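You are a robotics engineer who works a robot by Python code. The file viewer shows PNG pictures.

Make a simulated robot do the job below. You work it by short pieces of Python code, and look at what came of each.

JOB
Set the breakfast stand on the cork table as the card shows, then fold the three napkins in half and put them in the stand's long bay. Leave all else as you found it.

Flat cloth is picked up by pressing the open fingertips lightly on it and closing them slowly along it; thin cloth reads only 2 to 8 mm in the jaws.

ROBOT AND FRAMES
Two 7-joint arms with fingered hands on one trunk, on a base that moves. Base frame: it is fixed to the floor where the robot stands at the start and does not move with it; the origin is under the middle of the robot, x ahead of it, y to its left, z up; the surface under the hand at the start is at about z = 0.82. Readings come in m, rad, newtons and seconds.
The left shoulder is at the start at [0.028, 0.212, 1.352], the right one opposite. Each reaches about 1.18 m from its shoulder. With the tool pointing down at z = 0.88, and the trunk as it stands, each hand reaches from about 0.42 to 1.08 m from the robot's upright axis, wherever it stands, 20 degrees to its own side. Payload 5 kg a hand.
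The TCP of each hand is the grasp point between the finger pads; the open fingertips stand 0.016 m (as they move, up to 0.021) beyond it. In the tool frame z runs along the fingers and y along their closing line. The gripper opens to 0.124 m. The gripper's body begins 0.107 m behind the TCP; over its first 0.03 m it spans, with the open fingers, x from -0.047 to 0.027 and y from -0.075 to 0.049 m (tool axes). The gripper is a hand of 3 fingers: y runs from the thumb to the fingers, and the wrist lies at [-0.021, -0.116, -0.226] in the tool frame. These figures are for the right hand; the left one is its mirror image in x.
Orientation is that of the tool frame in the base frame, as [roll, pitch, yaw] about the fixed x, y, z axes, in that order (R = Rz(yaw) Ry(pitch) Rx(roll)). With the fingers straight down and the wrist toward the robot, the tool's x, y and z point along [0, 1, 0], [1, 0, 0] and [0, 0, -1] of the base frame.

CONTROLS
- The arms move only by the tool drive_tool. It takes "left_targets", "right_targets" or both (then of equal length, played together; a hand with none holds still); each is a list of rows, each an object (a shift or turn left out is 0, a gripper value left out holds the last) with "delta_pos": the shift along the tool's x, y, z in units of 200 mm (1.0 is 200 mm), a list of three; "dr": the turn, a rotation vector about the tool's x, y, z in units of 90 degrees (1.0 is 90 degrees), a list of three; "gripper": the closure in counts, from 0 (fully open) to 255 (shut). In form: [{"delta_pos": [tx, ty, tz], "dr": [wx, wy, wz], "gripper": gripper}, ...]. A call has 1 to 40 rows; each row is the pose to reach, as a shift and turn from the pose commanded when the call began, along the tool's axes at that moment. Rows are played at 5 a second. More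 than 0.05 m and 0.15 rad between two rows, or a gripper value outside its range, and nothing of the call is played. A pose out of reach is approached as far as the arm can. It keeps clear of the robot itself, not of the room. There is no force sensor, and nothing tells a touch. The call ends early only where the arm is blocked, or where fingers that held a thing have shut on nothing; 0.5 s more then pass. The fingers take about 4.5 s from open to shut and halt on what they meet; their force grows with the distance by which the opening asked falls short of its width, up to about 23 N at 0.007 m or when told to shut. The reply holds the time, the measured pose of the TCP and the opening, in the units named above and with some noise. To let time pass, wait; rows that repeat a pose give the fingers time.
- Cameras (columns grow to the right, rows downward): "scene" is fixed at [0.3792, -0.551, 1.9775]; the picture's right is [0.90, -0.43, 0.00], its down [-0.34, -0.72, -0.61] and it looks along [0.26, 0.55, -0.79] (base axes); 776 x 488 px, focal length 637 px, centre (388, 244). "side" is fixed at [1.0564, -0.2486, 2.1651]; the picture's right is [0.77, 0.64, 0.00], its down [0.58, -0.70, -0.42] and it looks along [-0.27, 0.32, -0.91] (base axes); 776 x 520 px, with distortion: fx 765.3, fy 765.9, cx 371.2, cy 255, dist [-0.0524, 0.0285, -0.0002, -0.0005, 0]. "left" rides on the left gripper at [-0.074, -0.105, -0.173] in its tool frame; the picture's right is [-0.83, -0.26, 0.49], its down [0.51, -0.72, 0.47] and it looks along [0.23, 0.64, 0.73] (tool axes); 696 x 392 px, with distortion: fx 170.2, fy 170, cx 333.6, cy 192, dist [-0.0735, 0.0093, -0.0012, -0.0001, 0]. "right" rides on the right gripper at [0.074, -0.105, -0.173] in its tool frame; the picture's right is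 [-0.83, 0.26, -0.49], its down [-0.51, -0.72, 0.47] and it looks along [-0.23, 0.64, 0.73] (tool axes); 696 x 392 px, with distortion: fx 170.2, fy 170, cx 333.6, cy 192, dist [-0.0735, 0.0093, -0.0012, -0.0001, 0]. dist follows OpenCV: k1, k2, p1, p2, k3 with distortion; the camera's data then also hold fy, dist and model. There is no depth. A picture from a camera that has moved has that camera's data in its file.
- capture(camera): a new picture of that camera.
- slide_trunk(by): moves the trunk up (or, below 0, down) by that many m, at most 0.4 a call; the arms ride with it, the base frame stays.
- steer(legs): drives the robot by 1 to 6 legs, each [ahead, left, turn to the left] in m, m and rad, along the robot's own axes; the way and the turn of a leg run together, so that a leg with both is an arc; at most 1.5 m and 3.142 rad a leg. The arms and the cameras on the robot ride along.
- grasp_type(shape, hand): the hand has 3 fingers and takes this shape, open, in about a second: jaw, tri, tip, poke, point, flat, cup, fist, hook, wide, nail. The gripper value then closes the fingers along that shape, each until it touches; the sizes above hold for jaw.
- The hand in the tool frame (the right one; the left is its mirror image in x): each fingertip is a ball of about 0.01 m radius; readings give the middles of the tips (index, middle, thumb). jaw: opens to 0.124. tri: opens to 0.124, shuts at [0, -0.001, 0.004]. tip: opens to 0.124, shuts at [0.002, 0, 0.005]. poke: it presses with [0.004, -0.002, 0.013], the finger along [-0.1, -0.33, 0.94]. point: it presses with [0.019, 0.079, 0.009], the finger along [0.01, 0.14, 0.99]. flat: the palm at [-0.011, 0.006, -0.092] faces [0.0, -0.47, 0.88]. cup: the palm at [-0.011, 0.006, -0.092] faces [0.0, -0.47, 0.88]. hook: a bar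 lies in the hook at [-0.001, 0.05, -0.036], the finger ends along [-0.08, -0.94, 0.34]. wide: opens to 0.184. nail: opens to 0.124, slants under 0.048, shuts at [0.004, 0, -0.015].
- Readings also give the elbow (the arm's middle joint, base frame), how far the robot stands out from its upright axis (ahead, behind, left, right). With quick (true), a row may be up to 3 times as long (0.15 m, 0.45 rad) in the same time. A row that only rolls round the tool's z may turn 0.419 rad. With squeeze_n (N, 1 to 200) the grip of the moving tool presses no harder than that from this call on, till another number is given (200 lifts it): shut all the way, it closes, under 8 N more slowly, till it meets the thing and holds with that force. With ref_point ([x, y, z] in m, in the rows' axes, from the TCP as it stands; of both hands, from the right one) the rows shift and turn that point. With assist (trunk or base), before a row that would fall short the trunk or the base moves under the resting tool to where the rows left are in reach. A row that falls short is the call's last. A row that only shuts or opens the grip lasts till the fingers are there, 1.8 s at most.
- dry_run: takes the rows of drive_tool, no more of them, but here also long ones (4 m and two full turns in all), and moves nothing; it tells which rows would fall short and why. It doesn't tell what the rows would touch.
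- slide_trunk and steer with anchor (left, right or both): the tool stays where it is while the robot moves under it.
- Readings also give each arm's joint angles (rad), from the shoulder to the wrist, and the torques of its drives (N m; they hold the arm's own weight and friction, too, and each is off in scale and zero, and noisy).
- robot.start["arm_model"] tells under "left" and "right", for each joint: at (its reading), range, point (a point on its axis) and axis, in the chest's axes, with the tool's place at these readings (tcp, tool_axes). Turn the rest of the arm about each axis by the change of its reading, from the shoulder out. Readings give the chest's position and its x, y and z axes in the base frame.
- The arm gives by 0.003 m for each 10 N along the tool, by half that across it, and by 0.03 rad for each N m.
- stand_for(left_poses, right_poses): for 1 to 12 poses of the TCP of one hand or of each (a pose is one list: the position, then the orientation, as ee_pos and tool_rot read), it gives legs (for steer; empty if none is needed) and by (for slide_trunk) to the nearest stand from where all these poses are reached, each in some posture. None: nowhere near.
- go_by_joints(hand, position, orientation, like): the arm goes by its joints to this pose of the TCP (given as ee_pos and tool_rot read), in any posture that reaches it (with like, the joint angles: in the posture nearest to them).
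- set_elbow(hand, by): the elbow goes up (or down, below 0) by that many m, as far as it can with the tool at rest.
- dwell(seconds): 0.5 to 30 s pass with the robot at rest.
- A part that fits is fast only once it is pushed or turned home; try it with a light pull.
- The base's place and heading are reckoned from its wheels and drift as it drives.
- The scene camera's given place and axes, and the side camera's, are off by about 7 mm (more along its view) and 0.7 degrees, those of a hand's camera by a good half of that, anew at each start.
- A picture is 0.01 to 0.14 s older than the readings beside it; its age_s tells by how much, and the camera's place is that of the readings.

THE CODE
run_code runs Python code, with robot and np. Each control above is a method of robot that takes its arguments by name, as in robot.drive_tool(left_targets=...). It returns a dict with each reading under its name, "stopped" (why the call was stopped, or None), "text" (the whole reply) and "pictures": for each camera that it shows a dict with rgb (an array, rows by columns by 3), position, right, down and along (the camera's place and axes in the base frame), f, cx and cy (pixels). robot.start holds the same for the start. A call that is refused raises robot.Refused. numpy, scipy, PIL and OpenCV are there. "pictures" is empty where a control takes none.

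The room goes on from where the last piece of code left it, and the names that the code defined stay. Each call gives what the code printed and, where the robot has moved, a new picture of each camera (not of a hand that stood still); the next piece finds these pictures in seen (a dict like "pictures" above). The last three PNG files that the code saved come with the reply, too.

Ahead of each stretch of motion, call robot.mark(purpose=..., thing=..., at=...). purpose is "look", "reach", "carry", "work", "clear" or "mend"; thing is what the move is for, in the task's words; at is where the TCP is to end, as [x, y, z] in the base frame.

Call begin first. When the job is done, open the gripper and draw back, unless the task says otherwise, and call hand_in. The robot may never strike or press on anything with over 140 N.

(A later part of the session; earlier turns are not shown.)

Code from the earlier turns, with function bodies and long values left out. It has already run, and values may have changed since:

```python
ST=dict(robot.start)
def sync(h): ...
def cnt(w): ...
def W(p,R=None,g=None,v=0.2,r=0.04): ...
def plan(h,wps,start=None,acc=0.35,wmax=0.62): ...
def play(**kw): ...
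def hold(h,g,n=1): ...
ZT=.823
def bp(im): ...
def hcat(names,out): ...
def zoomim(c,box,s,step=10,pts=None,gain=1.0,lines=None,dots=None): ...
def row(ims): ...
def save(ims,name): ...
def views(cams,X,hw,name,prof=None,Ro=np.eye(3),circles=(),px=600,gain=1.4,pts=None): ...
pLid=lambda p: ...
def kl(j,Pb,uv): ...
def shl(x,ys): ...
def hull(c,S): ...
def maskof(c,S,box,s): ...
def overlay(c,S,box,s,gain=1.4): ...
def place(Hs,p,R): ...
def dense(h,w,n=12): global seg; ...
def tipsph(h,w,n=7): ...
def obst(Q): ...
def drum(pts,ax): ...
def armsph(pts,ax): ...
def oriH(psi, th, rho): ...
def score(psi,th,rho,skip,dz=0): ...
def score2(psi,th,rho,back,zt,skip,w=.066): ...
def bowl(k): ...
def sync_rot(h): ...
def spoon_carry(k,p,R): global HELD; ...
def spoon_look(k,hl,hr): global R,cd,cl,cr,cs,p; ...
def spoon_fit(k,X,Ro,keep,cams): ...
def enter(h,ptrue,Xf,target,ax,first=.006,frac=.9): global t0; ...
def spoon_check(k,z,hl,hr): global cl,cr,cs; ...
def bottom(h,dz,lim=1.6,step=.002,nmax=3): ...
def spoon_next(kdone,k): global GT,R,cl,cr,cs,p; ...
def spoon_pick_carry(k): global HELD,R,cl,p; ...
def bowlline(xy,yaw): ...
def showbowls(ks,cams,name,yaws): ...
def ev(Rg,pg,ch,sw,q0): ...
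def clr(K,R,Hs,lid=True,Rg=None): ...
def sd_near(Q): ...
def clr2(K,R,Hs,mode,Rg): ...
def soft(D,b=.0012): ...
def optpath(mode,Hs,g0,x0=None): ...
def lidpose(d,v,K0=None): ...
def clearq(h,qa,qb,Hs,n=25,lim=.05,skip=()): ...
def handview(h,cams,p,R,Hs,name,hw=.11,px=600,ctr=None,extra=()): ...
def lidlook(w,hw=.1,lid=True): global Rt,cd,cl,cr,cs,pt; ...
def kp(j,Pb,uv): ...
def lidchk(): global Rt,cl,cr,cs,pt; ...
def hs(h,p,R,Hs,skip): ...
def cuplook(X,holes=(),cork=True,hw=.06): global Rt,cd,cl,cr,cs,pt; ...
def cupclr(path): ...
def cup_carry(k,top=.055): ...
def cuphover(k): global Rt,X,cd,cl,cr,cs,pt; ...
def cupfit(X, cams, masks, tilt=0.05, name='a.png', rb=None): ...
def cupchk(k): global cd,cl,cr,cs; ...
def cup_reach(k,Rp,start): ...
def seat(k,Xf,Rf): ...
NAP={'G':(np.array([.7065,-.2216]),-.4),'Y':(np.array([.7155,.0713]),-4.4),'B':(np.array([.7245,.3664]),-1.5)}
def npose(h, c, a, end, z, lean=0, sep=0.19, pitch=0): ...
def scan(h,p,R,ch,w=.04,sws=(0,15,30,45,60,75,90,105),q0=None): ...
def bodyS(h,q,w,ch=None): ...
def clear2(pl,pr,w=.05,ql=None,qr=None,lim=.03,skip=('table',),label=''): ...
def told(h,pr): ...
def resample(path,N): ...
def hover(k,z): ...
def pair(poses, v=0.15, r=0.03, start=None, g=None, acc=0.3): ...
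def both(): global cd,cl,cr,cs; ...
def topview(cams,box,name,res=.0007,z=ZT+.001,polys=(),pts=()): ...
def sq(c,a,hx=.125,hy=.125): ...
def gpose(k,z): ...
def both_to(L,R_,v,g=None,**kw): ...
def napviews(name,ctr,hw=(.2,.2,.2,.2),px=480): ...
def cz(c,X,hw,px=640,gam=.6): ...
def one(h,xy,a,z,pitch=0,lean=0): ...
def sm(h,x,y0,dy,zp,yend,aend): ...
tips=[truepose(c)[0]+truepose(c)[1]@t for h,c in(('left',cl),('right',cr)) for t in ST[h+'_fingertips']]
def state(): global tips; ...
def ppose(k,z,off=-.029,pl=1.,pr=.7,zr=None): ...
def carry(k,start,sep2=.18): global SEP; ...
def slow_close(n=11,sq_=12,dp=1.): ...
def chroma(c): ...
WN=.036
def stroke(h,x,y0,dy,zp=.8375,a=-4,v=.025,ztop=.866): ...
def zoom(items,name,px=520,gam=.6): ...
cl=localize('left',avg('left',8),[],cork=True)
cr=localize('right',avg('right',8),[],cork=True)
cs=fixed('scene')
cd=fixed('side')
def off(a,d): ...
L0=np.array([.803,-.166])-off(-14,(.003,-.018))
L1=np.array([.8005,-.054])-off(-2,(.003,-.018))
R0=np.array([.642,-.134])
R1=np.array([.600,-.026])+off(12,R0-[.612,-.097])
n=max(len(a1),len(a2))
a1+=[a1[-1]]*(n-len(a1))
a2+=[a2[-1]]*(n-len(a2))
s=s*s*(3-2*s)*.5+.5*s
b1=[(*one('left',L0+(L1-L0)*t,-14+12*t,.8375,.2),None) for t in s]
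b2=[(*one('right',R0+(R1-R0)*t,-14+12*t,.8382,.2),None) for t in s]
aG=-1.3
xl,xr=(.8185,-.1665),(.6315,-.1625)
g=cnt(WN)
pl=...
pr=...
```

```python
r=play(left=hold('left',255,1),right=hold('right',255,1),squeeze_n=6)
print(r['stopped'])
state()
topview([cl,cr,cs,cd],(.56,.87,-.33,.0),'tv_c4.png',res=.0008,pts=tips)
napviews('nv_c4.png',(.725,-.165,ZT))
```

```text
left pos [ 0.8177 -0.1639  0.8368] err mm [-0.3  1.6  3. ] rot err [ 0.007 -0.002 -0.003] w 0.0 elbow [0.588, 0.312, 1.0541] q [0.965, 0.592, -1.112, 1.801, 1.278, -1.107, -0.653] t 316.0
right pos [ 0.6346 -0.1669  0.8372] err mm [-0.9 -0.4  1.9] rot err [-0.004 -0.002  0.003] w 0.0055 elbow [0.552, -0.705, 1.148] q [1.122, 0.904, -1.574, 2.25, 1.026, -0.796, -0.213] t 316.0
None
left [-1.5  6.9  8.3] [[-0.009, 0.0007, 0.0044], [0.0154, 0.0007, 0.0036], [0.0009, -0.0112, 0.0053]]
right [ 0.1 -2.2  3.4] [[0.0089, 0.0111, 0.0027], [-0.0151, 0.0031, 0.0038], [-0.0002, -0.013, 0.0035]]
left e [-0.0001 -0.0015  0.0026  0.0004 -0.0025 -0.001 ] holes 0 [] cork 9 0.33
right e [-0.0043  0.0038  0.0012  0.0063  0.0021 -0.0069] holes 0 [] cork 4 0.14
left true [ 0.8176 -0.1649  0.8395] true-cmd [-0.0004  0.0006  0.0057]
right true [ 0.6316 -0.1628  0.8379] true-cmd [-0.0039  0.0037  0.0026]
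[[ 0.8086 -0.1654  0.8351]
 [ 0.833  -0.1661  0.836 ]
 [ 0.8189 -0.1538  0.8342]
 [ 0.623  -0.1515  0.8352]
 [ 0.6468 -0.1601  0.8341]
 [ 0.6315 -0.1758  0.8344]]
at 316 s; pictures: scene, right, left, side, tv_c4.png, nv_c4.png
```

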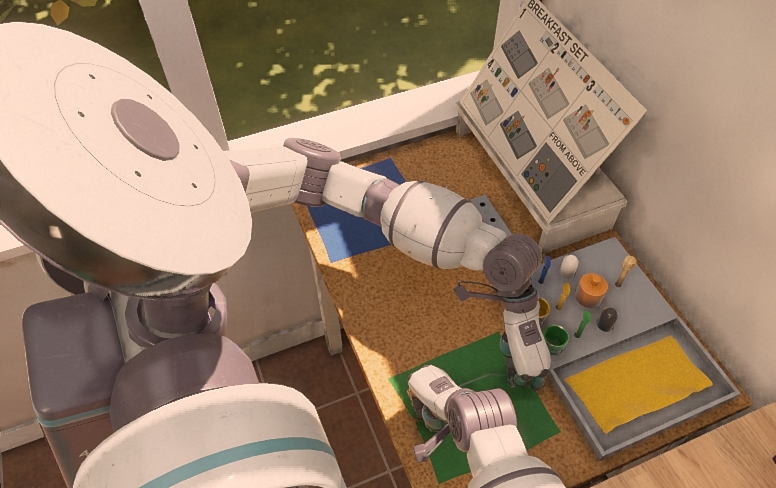

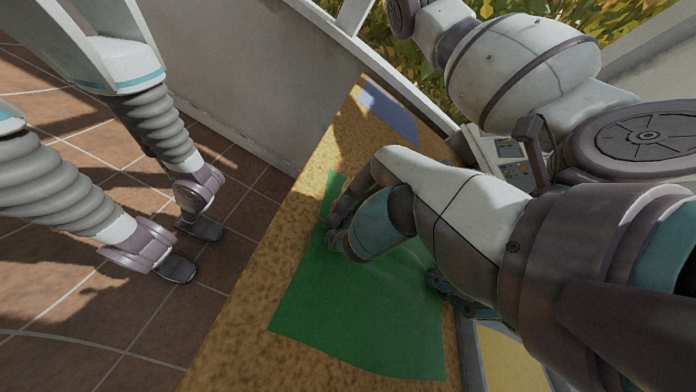

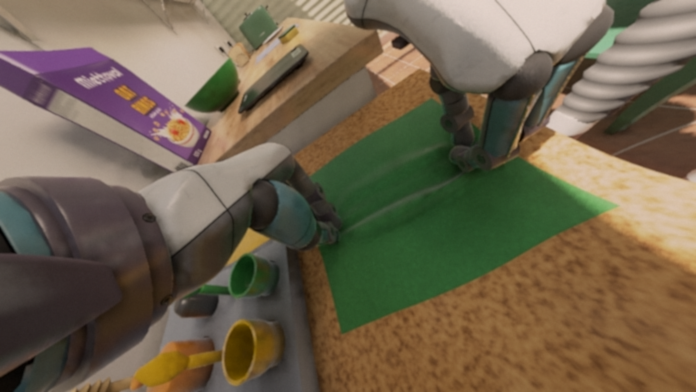

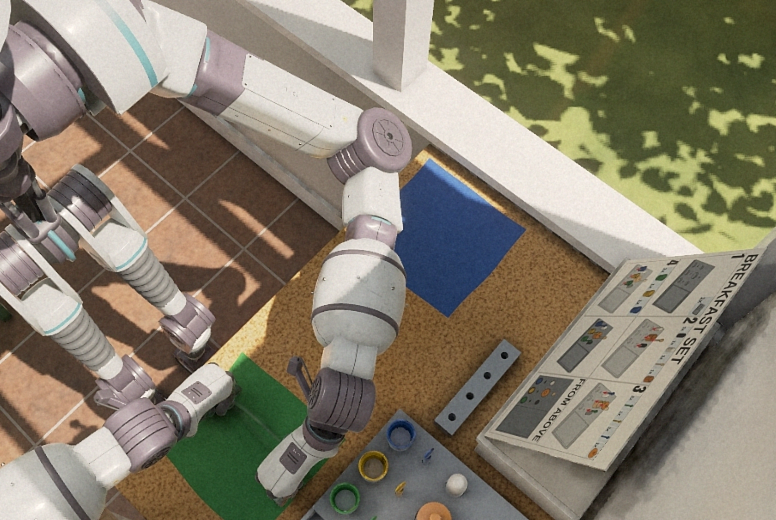

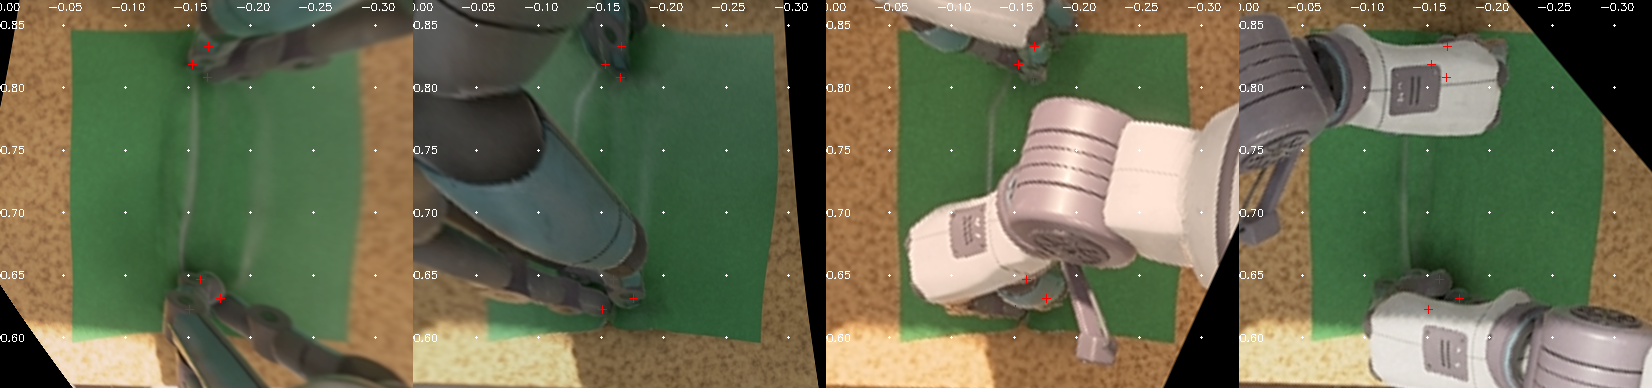

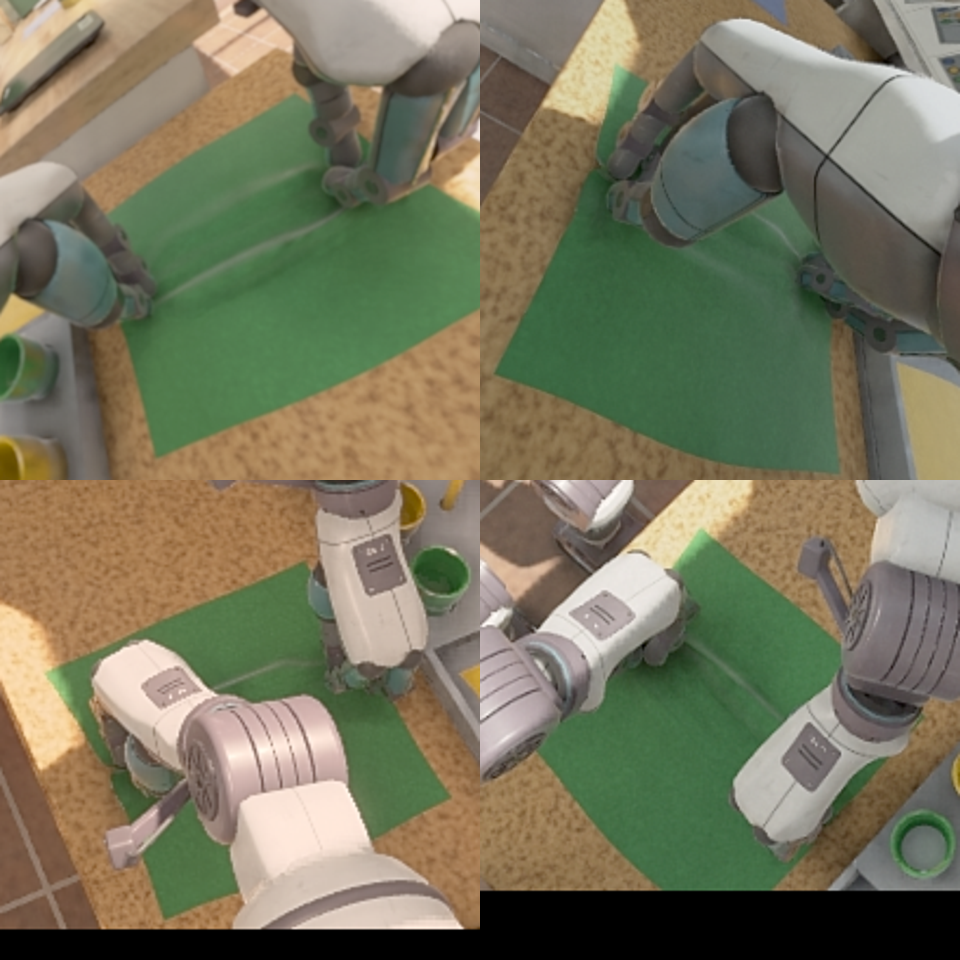

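```python
robot.mark(purpose='work',thing='green napkin',at=[.8185,-.1665,.851])
pl=plan('left',[W(*one('left',xl,aG,.851,.3),v=.05)]); pr=plan('right',[W(*one('right',xr,aG,.851,.1),v=.05)])
r=play(left=pl,right=pr)
if r['stopped']: sync('left'); sync('right')
state()
topview([cl,cr,cs,cd],(.56,.87,-.33,.0),'tv_c5.png',res=.0008,pts=tips)
pL=(*xl,.84); pR=(*xr,.84)
zoom([(cl,pL,.07),(cr,pL,.07),(cs,pL,.07),(cl,pR,.07),(cr,pR,.07),(cd,pR,.07)],'z_c5.png',gam=.7)
```

```text
STOPPED: stopped in row 3 (right hand): the held thing left the tool; the commanded pose is now the measured one
clock: 317.7
left_ee_pos: [0.8184, -0.1658, 0.8493]
left_tool_rot: [3.135, -0.001, -0.028]
left_gripper_width: 0.0
left_shape: jaw
left_fingertips: [[-0.0093, 0.0059, 0.0048], [0.0162, 0.0047, 0.0054], [0.0017, -0.0091, 0.0036]]
left_joint angles: [0.974, 0.595, -1.103, 1.817, 1.286, -1.115, -0.644]
left_joint torques: [35.67, 7.02, 14.14, 10.26, 0.55, 0.64, 0.52]
left_elbow: [0.5888, 0.3139, 1.0582]
right_ee_pos: [0.6359, -0.1665, 0.8493]
right_tool_rot: [-3.14, 0.003, 3.123]
right_gripper_width: 0.0
right_shape: jaw
right_fingertips: [[0.0079, 0.0069, 0.005], [-0.0142, 0.0042, 0.0036], [-0.0002, -0.0095, 0.003]]
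right_joint angles: [1.134, 0.909, -1.564, 2.267, 1.038, -0.808, -0.204]
right_joint torques: [33.65, 7.82, 18.15, 9.27, 0.51, 1.32, 0.21]
right_elbow: [0.5531, -0.7071, 1.153]
left joints allow a turn about the tool's z of: [2.793, -1.396]
right joints allow a turn about the tool's z of: [2.269, -4.014]
trunk travel left (down, up): [-0.535, 0.028]
robot x, y, heading: [0.2705, -0.1418, 0.006]
stands out: [0.63, 0.26, 0.54, 0.64]
chest position: [0.2793, -0.1399, 1.3569]
chest axes: [[0.9732, 0.002, -0.2299], [-0.0021, 1.0, -0.0001], [0.2299, 0.0005, 0.9732]]
stopped in row 3 (right hand): the held thing left the tool; the commanded pose is now the measured one
left pos [ 0.8184 -0.1658  0.8493] err mm [ 0.4 -0.3  0.8] rot err [-0.001 -0.001 -0.005] w 0.0 elbow [0.5888, 0.3139, 1.0582] q [0.974, 0.595, -1.103, 1.817, 1.286, -1.115, -0.644] t 317.7
right pos [ 0.6359 -0.1665  0.8493] err mm [0.4 0.  0.3] rot err [ 0.    -0.003  0.004] w 0.0 elbow [0.5531, -0.7071, 1.153] q [1.134, 0.909, -1.564, 2.267, 1.038, -0.808, -0.204] t 317.7
left [-0.7  0.8  0.5] [[-0.0093, 0.0059, 0.0048], [0.0162, 0.0047, 0.0054], [0.0017, -0.0091, 0.0036]]
right [ 0.9  0.7 -1.1] [[0.0079, 0.0069, 0.005], [-0.0142, 0.0042, 0.0036], [-0.0002, -0.0095, 0.003]]
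left e [-0.0001 -0.0017  0.0024  0.0008 -0.0032  0.0003] holes 0 [] cork 9 0.33
right e [-0.0049  0.0035  0.0014  0.0066  0.002  -0.0058] holes 0 [] cork 5 0.1
left true [ 0.8189 -0.167   0.8519] true-cmd [ 0.0005 -0.0012  0.0026]
right true [ 0.6323 -0.1631  0.8506] true-cmd [-0.0036  0.0034  0.0013]
[[ 0.8094 -0.1727  0.8471]
 [ 0.835  -0.1722  0.8466]
 [ 0.8208 -0.158   0.8483]
 [ 0.6246 -0.156   0.8456]
 [ 0.6467 -0.1593  0.847 ]
 [ 0.6323 -0.1726  0.8476]]
at 320 s; pictures: scene, right, left, side, tv_c5.png, z_c5.png
```

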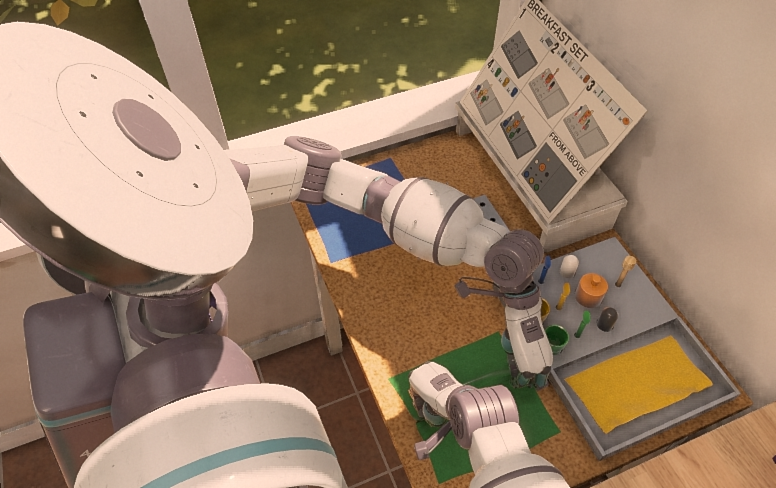

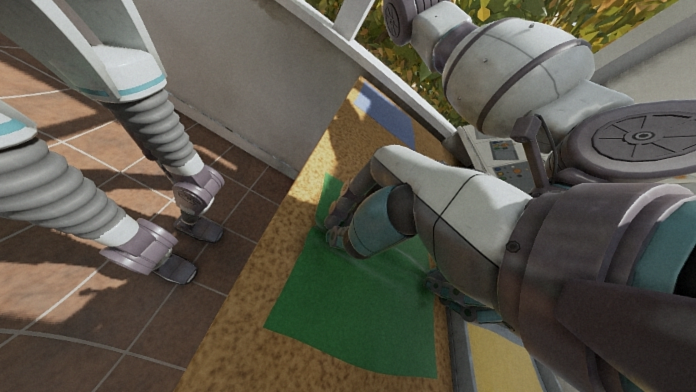

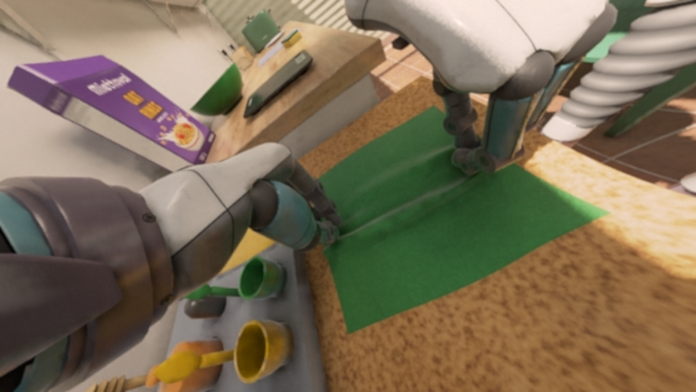

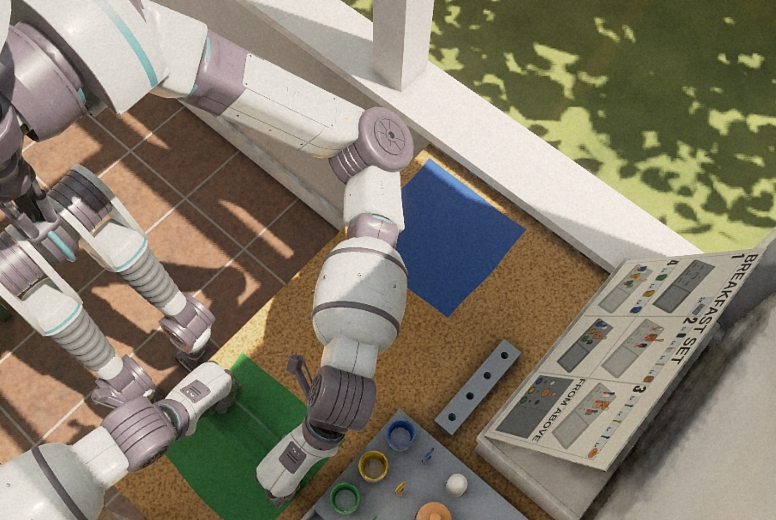

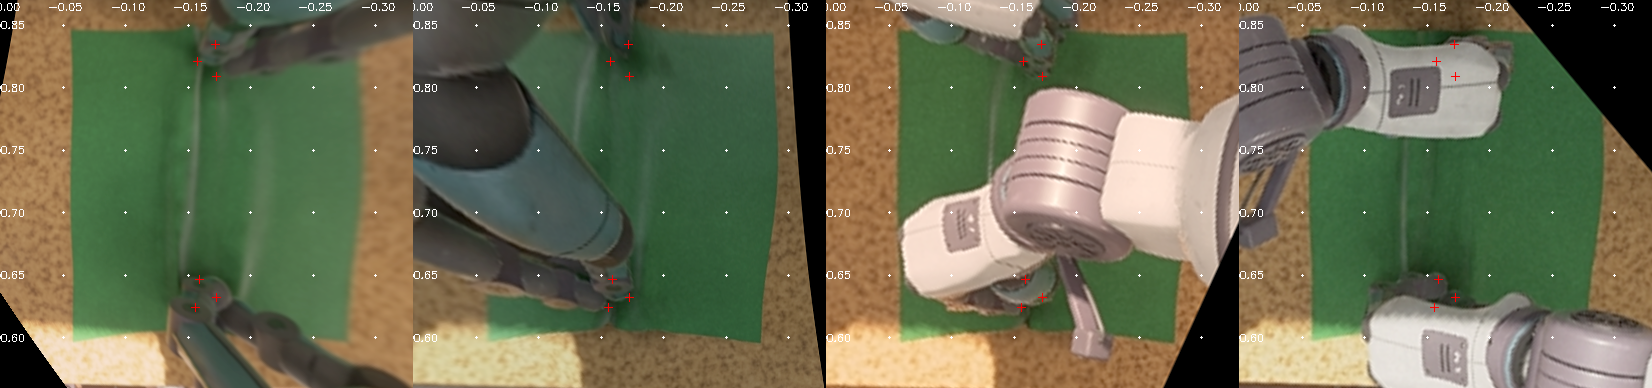

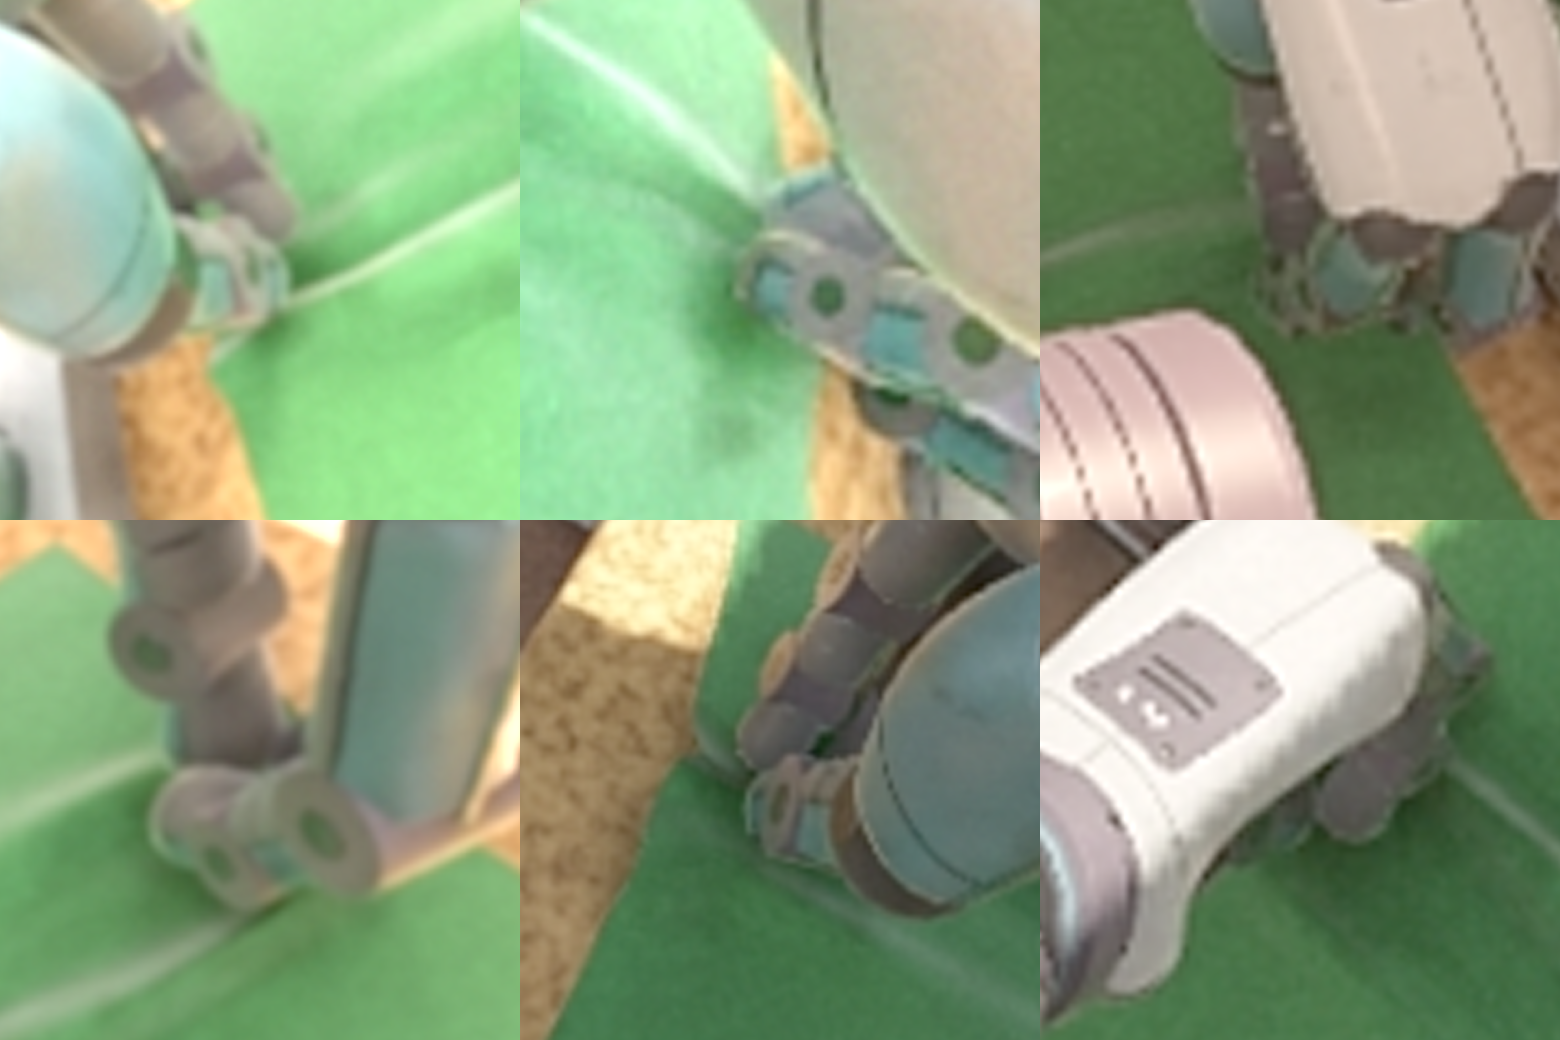

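```python
robot.mark(purpose='mend',thing='green napkin',at=[.8185,-.134,.842])
g=cnt(.06)
xl0,xr0=np.array([.8185,-.167]),np.array([.6315,-.162])
pl=plan('left',[W(*one('left',xl0,aG,.858,-2),v=.03,r=.003,g=g),W(*one('left',xl0,aG,.853,-6),v=.01,g=g)])
pr=plan('right',[W(*one('right',xr0,aG,.858,-2),v=.03,r=.003,g=g),W(*one('right',xr0,aG,.853,-6),v=.01,g=g)])
pl=[(pl[0][0],pl[0][1],None)]+pl[1:]; pr=[(pr[0][0],pr[0][1],None)]+pr[1:]
pl+=[pl[-1]]*(11-len(pl)); pr+=[pr[-1]]*(11-len(pr))
clear2(pl,pr,w=.06,lim=.04)
r=play(left=pl,right=pr)
T0={h:ST[h+'_joint torques'] for h in('left','right')}
state()
topview([cl,cr,cs,cd],(.56,.87,-.33,.0),'tv_c6.png',res=.0008,pts=tips)
pL=(*xl,.83); pR=(*xr,.83)
zoom([(cl,pL,.07),(cr,pL,.07),(cs,pL,.07),(cl,pR,.07),(cr,pR,.07),(cd,pR,.07)],'z_c6.png',gam=.7)
```

```text
rows 14 | l sw 61..62 end 62 lim 0.69(j4) | r sw 83..85 end 85 lim 0.24(j4) []
left pos [ 0.818  -0.1661  0.8503] err mm [-0.  -0.1 -0.2] rot err [-0.003 -0.002  0.002] w 0.0582 elbow [0.6062, 0.3011, 1.0642] q [1.016, 0.564, -1.143, 1.822, 1.208, -1.197, -0.553] t 323.1
right pos [ 0.6355 -0.1657  0.8517] err mm [0.  0.3 0.7] rot err [-0.005  0.    -0.002] w 0.0588 elbow [0.5359, -0.7209, 1.1569] q [1.11, 0.955, -1.559, 2.258, 1.105, -0.682, -0.293] t 323.1
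left [-0. -0. -0.] [[-0.0085, 0.0388, 0.0053], [0.0157, 0.0391, 0.004], [0.0005, -0.0404, 0.0029]]
right [-0. -0. -0.] [[0.0088, 0.0384, 0.0052], [-0.0157, 0.039, 0.0055], [-0.0009, -0.0406, 0.0035]]
left e [-0.     -0.0016  0.0022  0.0013 -0.0034 -0.0017] holes 0 [] cork 9 0.3
right e [-0.0051  0.0031  0.0005  0.0025  0.0013 -0.0043] holes 0 [] cork 3 0.08
left true [ 0.8183 -0.1671  0.8526] true-cmd [ 0.0003 -0.0011  0.0021]
right true [ 0.6314 -0.1625  0.8517] true-cmd [-0.0041  0.0035  0.0007]
[[ 0.809  -0.2049  0.8432]
 [ 0.8332 -0.2059  0.8447]
 [ 0.8196 -0.1266  0.8539]
 [ 0.6237 -0.1235  0.8504]
 [ 0.6483 -0.1236  0.8502]
 [ 0.6311 -0.2026  0.8442]]
at 323 s; pictures: scene, right, left, side, tv_c6.png, z_c6.png
```

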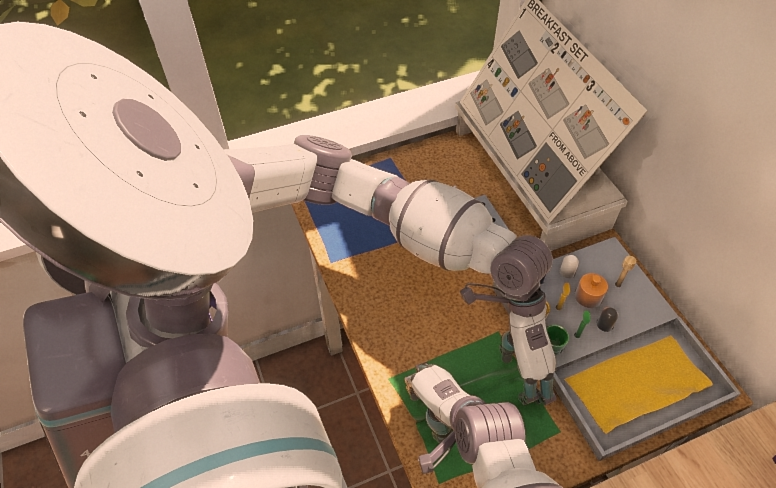

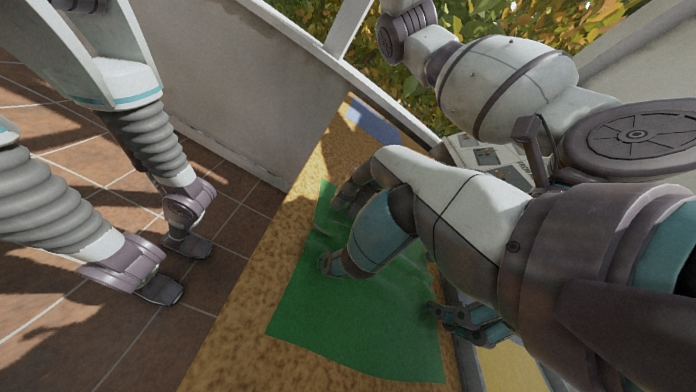

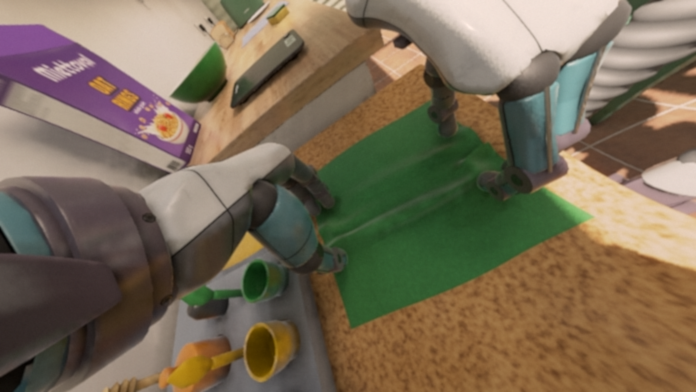

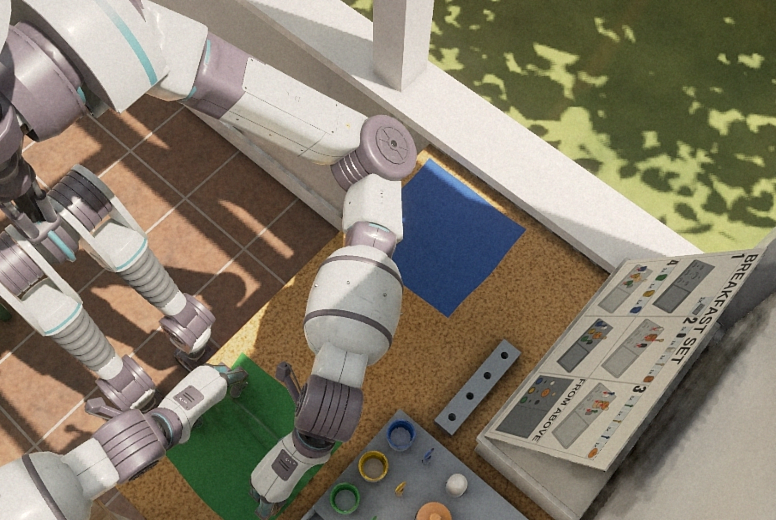

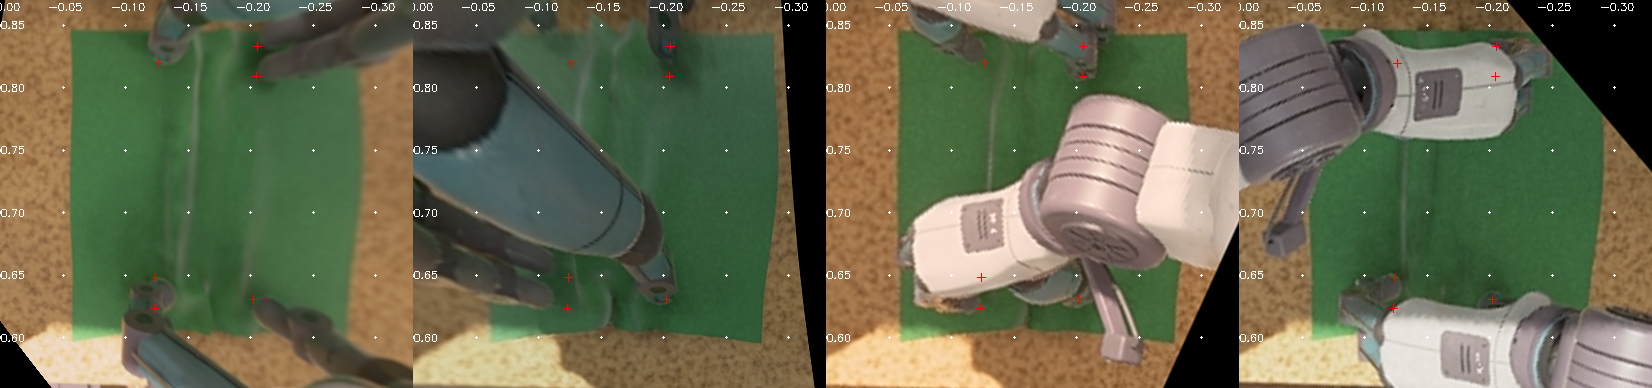

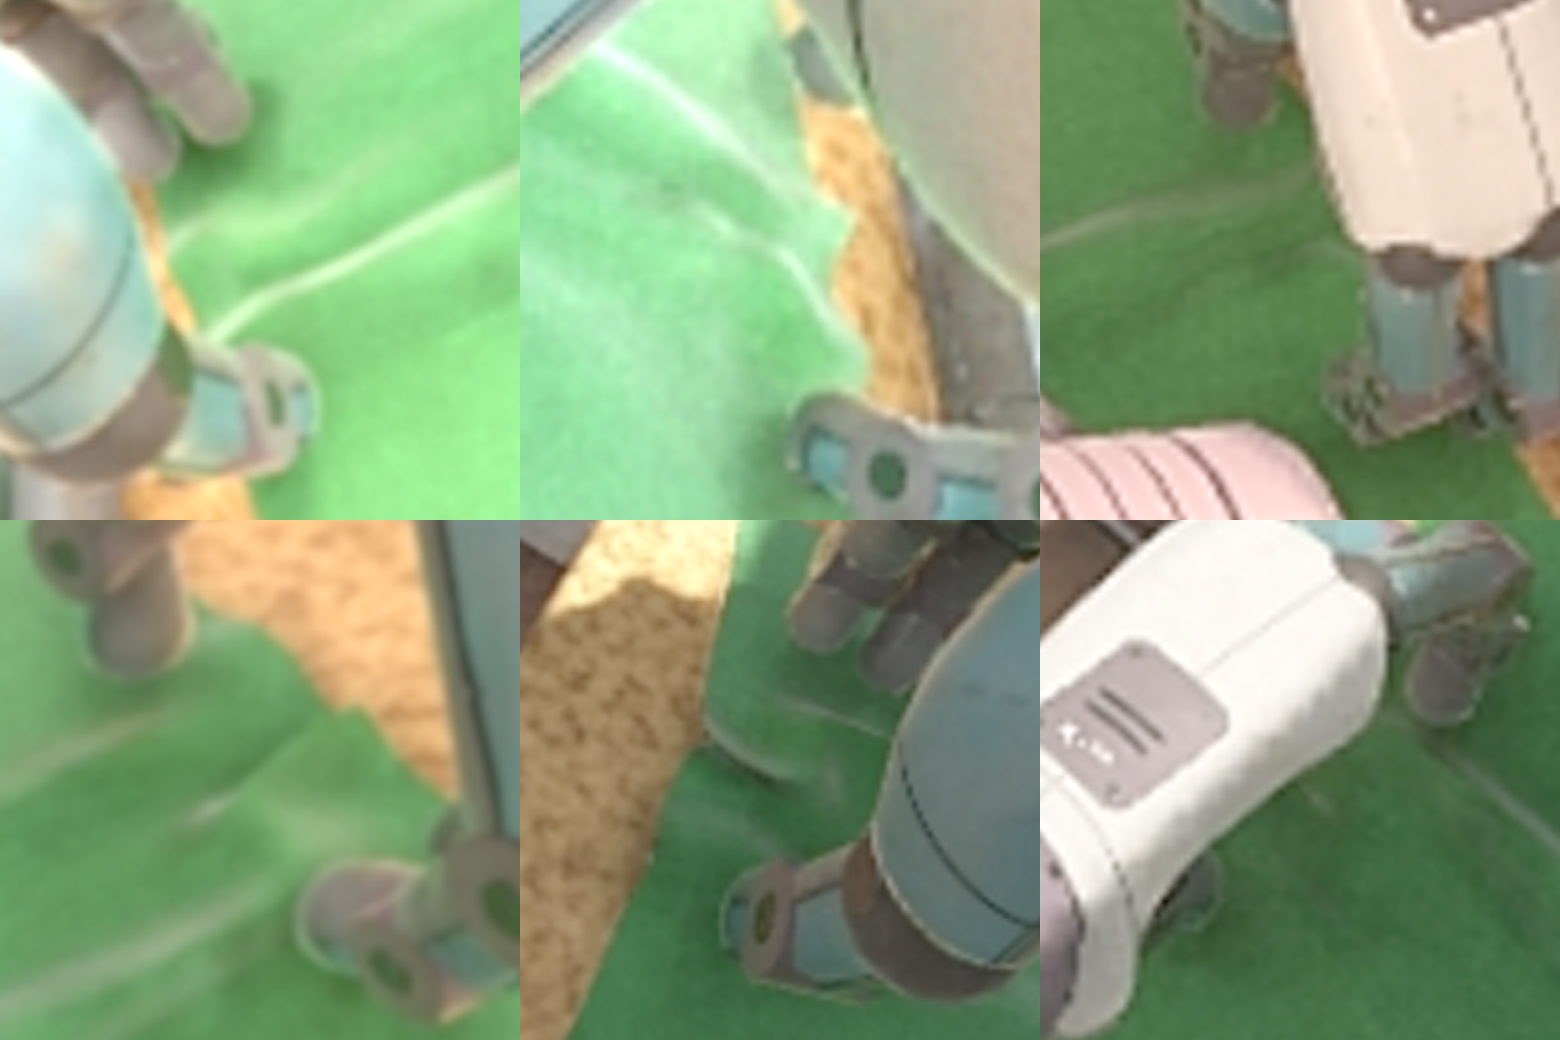

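```python
zl,zr=.8422,.8420
xl1,xr1=xl0+[0,.022],xr0+[0,.015]
a1=plan('left',[W(*one('left',xl0,aG,zl,-6),v=.04)]); a2=plan('right',[W(*one('right',xr0,aG,zr,-6),v=.04)])
n=max(len(a1),len(a2)); a1+=[a1[-1]]*(n-len(a1)); a2+=[a2[-1]]*(n-len(a2))
s=np.linspace(0,1,7)[1:]
b1=[(*one('left',xl0+(xl1-xl0)*t,aG,zl,-6),None) for t in s]; b2=[(*one('right',xr0+(xr1-xr0)*t,aG,zr,-6),None) for t in s]
r=play(left=a1+b1,right=a2+b2)
state()
topview([cl,cr,cs,cd],(.56,.87,-.33,.0),'tv_c7.png',res=.0008,pts=tips)
zoom([(cl,pL,.07),(cr,pL,.07),(cs,pL,.07),(cl,pR,.07),(cr,pR,.07),(cd,pR,.07)],'z_c7.png',gam=.9)
```

```text
left pos [ 0.8182 -0.1435  0.8396] err mm [ 0.2  0.5 -0.1] rot err [-0.003 -0.002  0.004] w 0.0601 elbow [0.595, 0.317, 1.065] q [0.997, 0.602, -1.134, 1.822, 1.223, -1.18, -0.593] t 325.2
right pos [ 0.6354 -0.1517  0.8416] err mm [-0.1 -0.7  1.6] rot err [-0.005 -0.002 -0.002] w 0.0568 elbow [0.5419, -0.7089, 1.1439] q [1.091, 0.918, -1.555, 2.239, 1.065, -0.689, -0.267] t 325.2
left [ 0.  -0.3  1.1] [[-0.0076, 0.0391, 0.0039], [0.0158, 0.0399, 0.0038], [0.0005, -0.0404, 0.0029]]
right [-0.  -3.4  3.7] [[0.0088, 0.0384, 0.0052], [-0.0157, 0.039, 0.0055], [0.0011, -0.0368, 0.0027]]
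left e [-0.0001 -0.0016  0.0026  0.0007 -0.002  -0.0025] holes 0 [] cork 14 0.33
right e [-0.0052  0.0028  0.0007  0.0025  0.0013 -0.0044] holes 0 [] cork 3 0.11
left true [ 0.8183 -0.145   0.8426] true-cmd [ 0.0003 -0.001   0.0029]
right true [ 0.6313 -0.1485  0.8421] true-cmd [-0.0042  0.0025  0.0021]
[[ 0.8099 -0.1833  0.8347]
 [ 0.8333 -0.1846  0.8348]
 [ 0.8196 -0.1045  0.8439]
 [ 0.6236 -0.1095  0.8408]
 [ 0.6481 -0.1096  0.8406]
 [ 0.6291 -0.1848  0.8356]]
at 325 s; pictures: scene, right, left, side, tv_c7.png, z_c7.png
```

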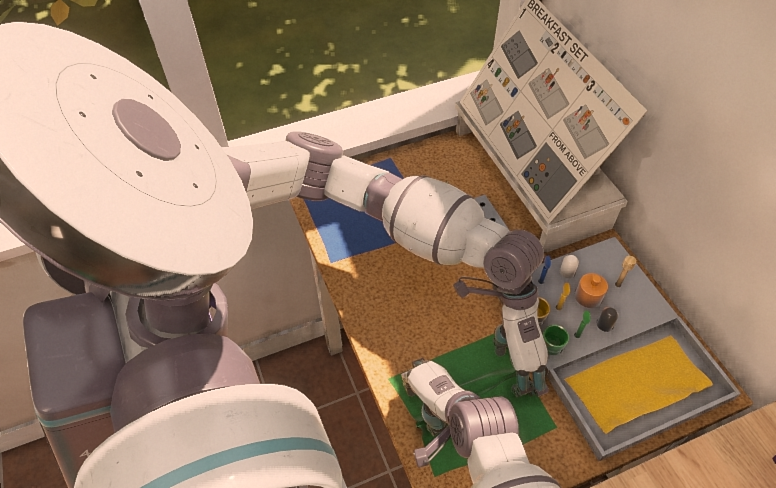

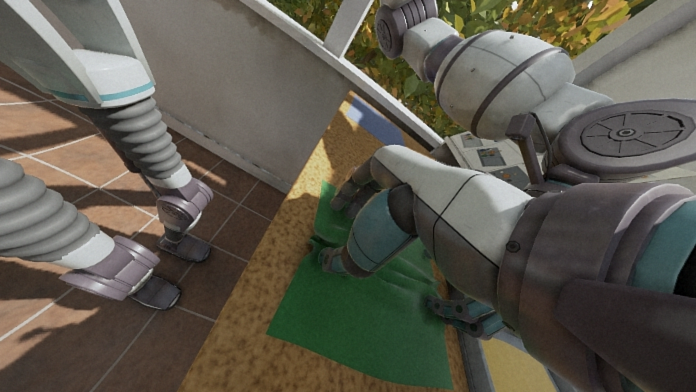

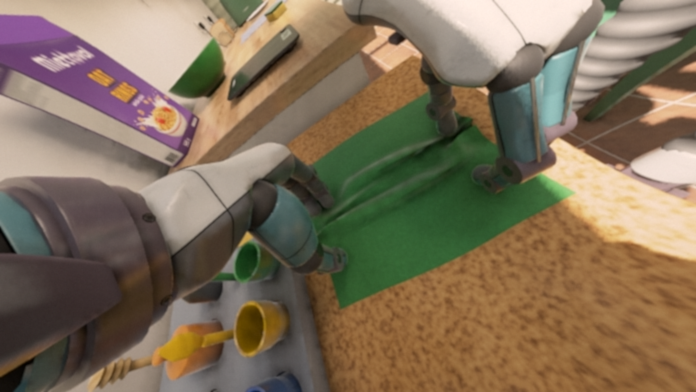

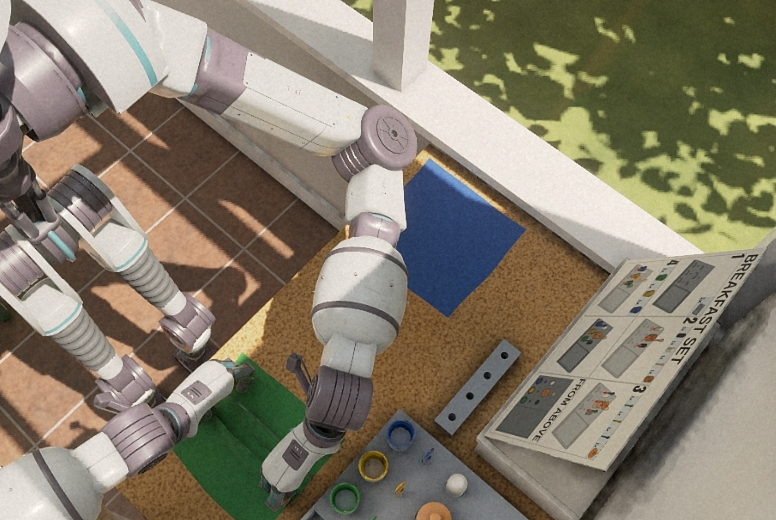

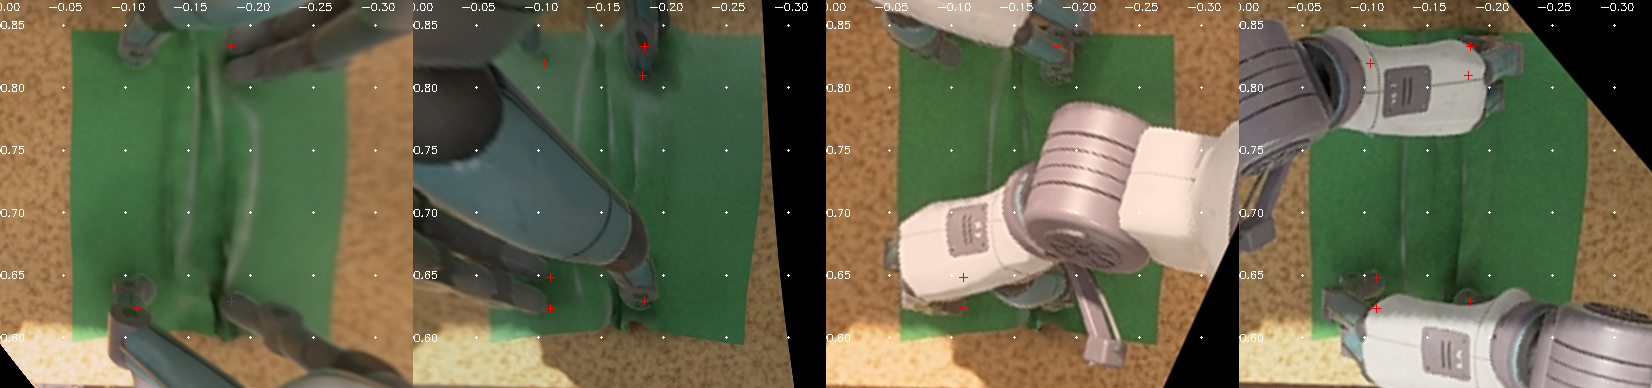

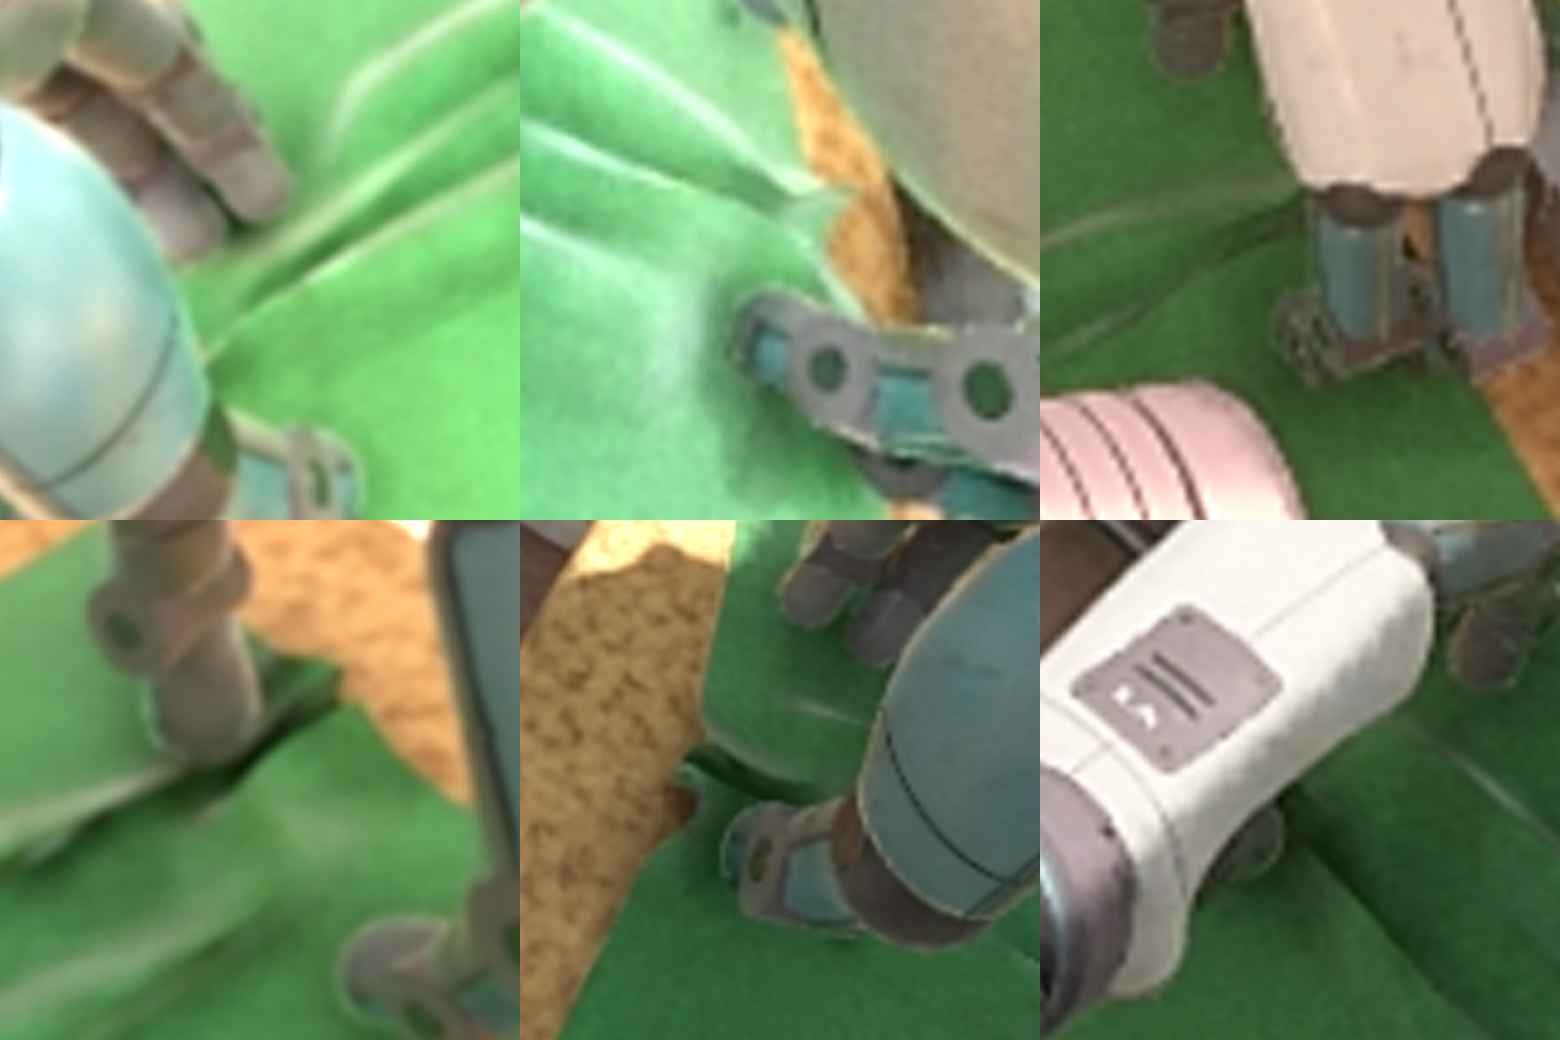

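```python
robot.mark(purpose='reach',thing='green napkin',at=[.8185,-.164,.8375])
g=cnt(.023); xl,xr=np.array([.8185,-.164]),np.array([.6315,-.163])
def seq(h,x1,x2,z1,z2,p2):
    out=[(*one(h,x1,aG,z1+.004,-6),None)]
    for t in np.linspace(0,1,8)[1:]: out.append((*one(h,x1+(x2-x1)*t,aG,.850+.001*t,-6+(6+p2)*t*t),g))
    for z in (.849,.844,z2+.002,z2): out.append((*one(h,x2,aG,z,p2),g))
    return out
r=play(left=seq('left',xl1,xl,zl,.8372,.2),right=seq('right',xr1,xr,zr,.8380,.1))
state()
topview([cl,cr,cs,cd],(.56,.87,-.33,.0),'tv_c8.png',res=.0008,pts=tips)
zoom([(cl,pL,.07),(cr,pL,.07),(cs,pL,.07),(cl,pR,.07),(cr,pR,.07),(cd,pR,.07)],'z_c8.png',gam=.9)
```

```text
left pos [ 0.818  -0.1627  0.8359] err mm [-0.   0.3  1.2] rot err [ 0.005 -0.002  0.002] w 0.0244 elbow [0.585, 0.3131, 1.0531] q [0.956, 0.593, -1.105, 1.803, 1.271, -1.107, -0.651] t 328.2
right pos [ 0.6358 -0.1665  0.8378] err mm [0.3 0.5 1.8] rot err [ 0.005 -0.    -0.005] w 0.023 elbow [0.548, -0.7061, 1.1459] q [1.107, 0.908, -1.559, 2.25, 1.026, -0.794, -0.215] t 328.2
left [1.2 0.7 4.2] [[-0.0085, 0.0214, 0.0054], [0.0163, 0.0209, 0.0048], [-0.0005, -0.023, 0.0032]]
right [0.7 0.  4.5] [[0.0078, 0.0212, 0.0051], [-0.016, 0.0216, 0.005], [-0.0009, -0.0222, 0.003]]
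left e [-0.0001 -0.0016  0.0027 -0.     -0.002  -0.0021] holes 0 [] cork 9 0.34
right e [-0.0048  0.0032  0.0007  0.0026  0.0013 -0.0042] holes 0 [] cork 4 0.03
left true [ 0.8181 -0.1638  0.8387] true-cmd [ 0.0001 -0.0008  0.004 ]
right true [ 0.6318 -0.1634  0.8384] true-cmd [-0.0037  0.0036  0.0024]
[[ 0.8092 -0.185   0.8332]
 [ 0.834  -0.185   0.8339]
 [ 0.8181 -0.1408  0.8356]
 [ 0.6247 -0.1419  0.8334]
 [ 0.6485 -0.1423  0.8335]
 [ 0.632  -0.1856  0.8353]]
at 328 s; pictures: scene, right, left, side, tv_c8.png, z_c8.png
```

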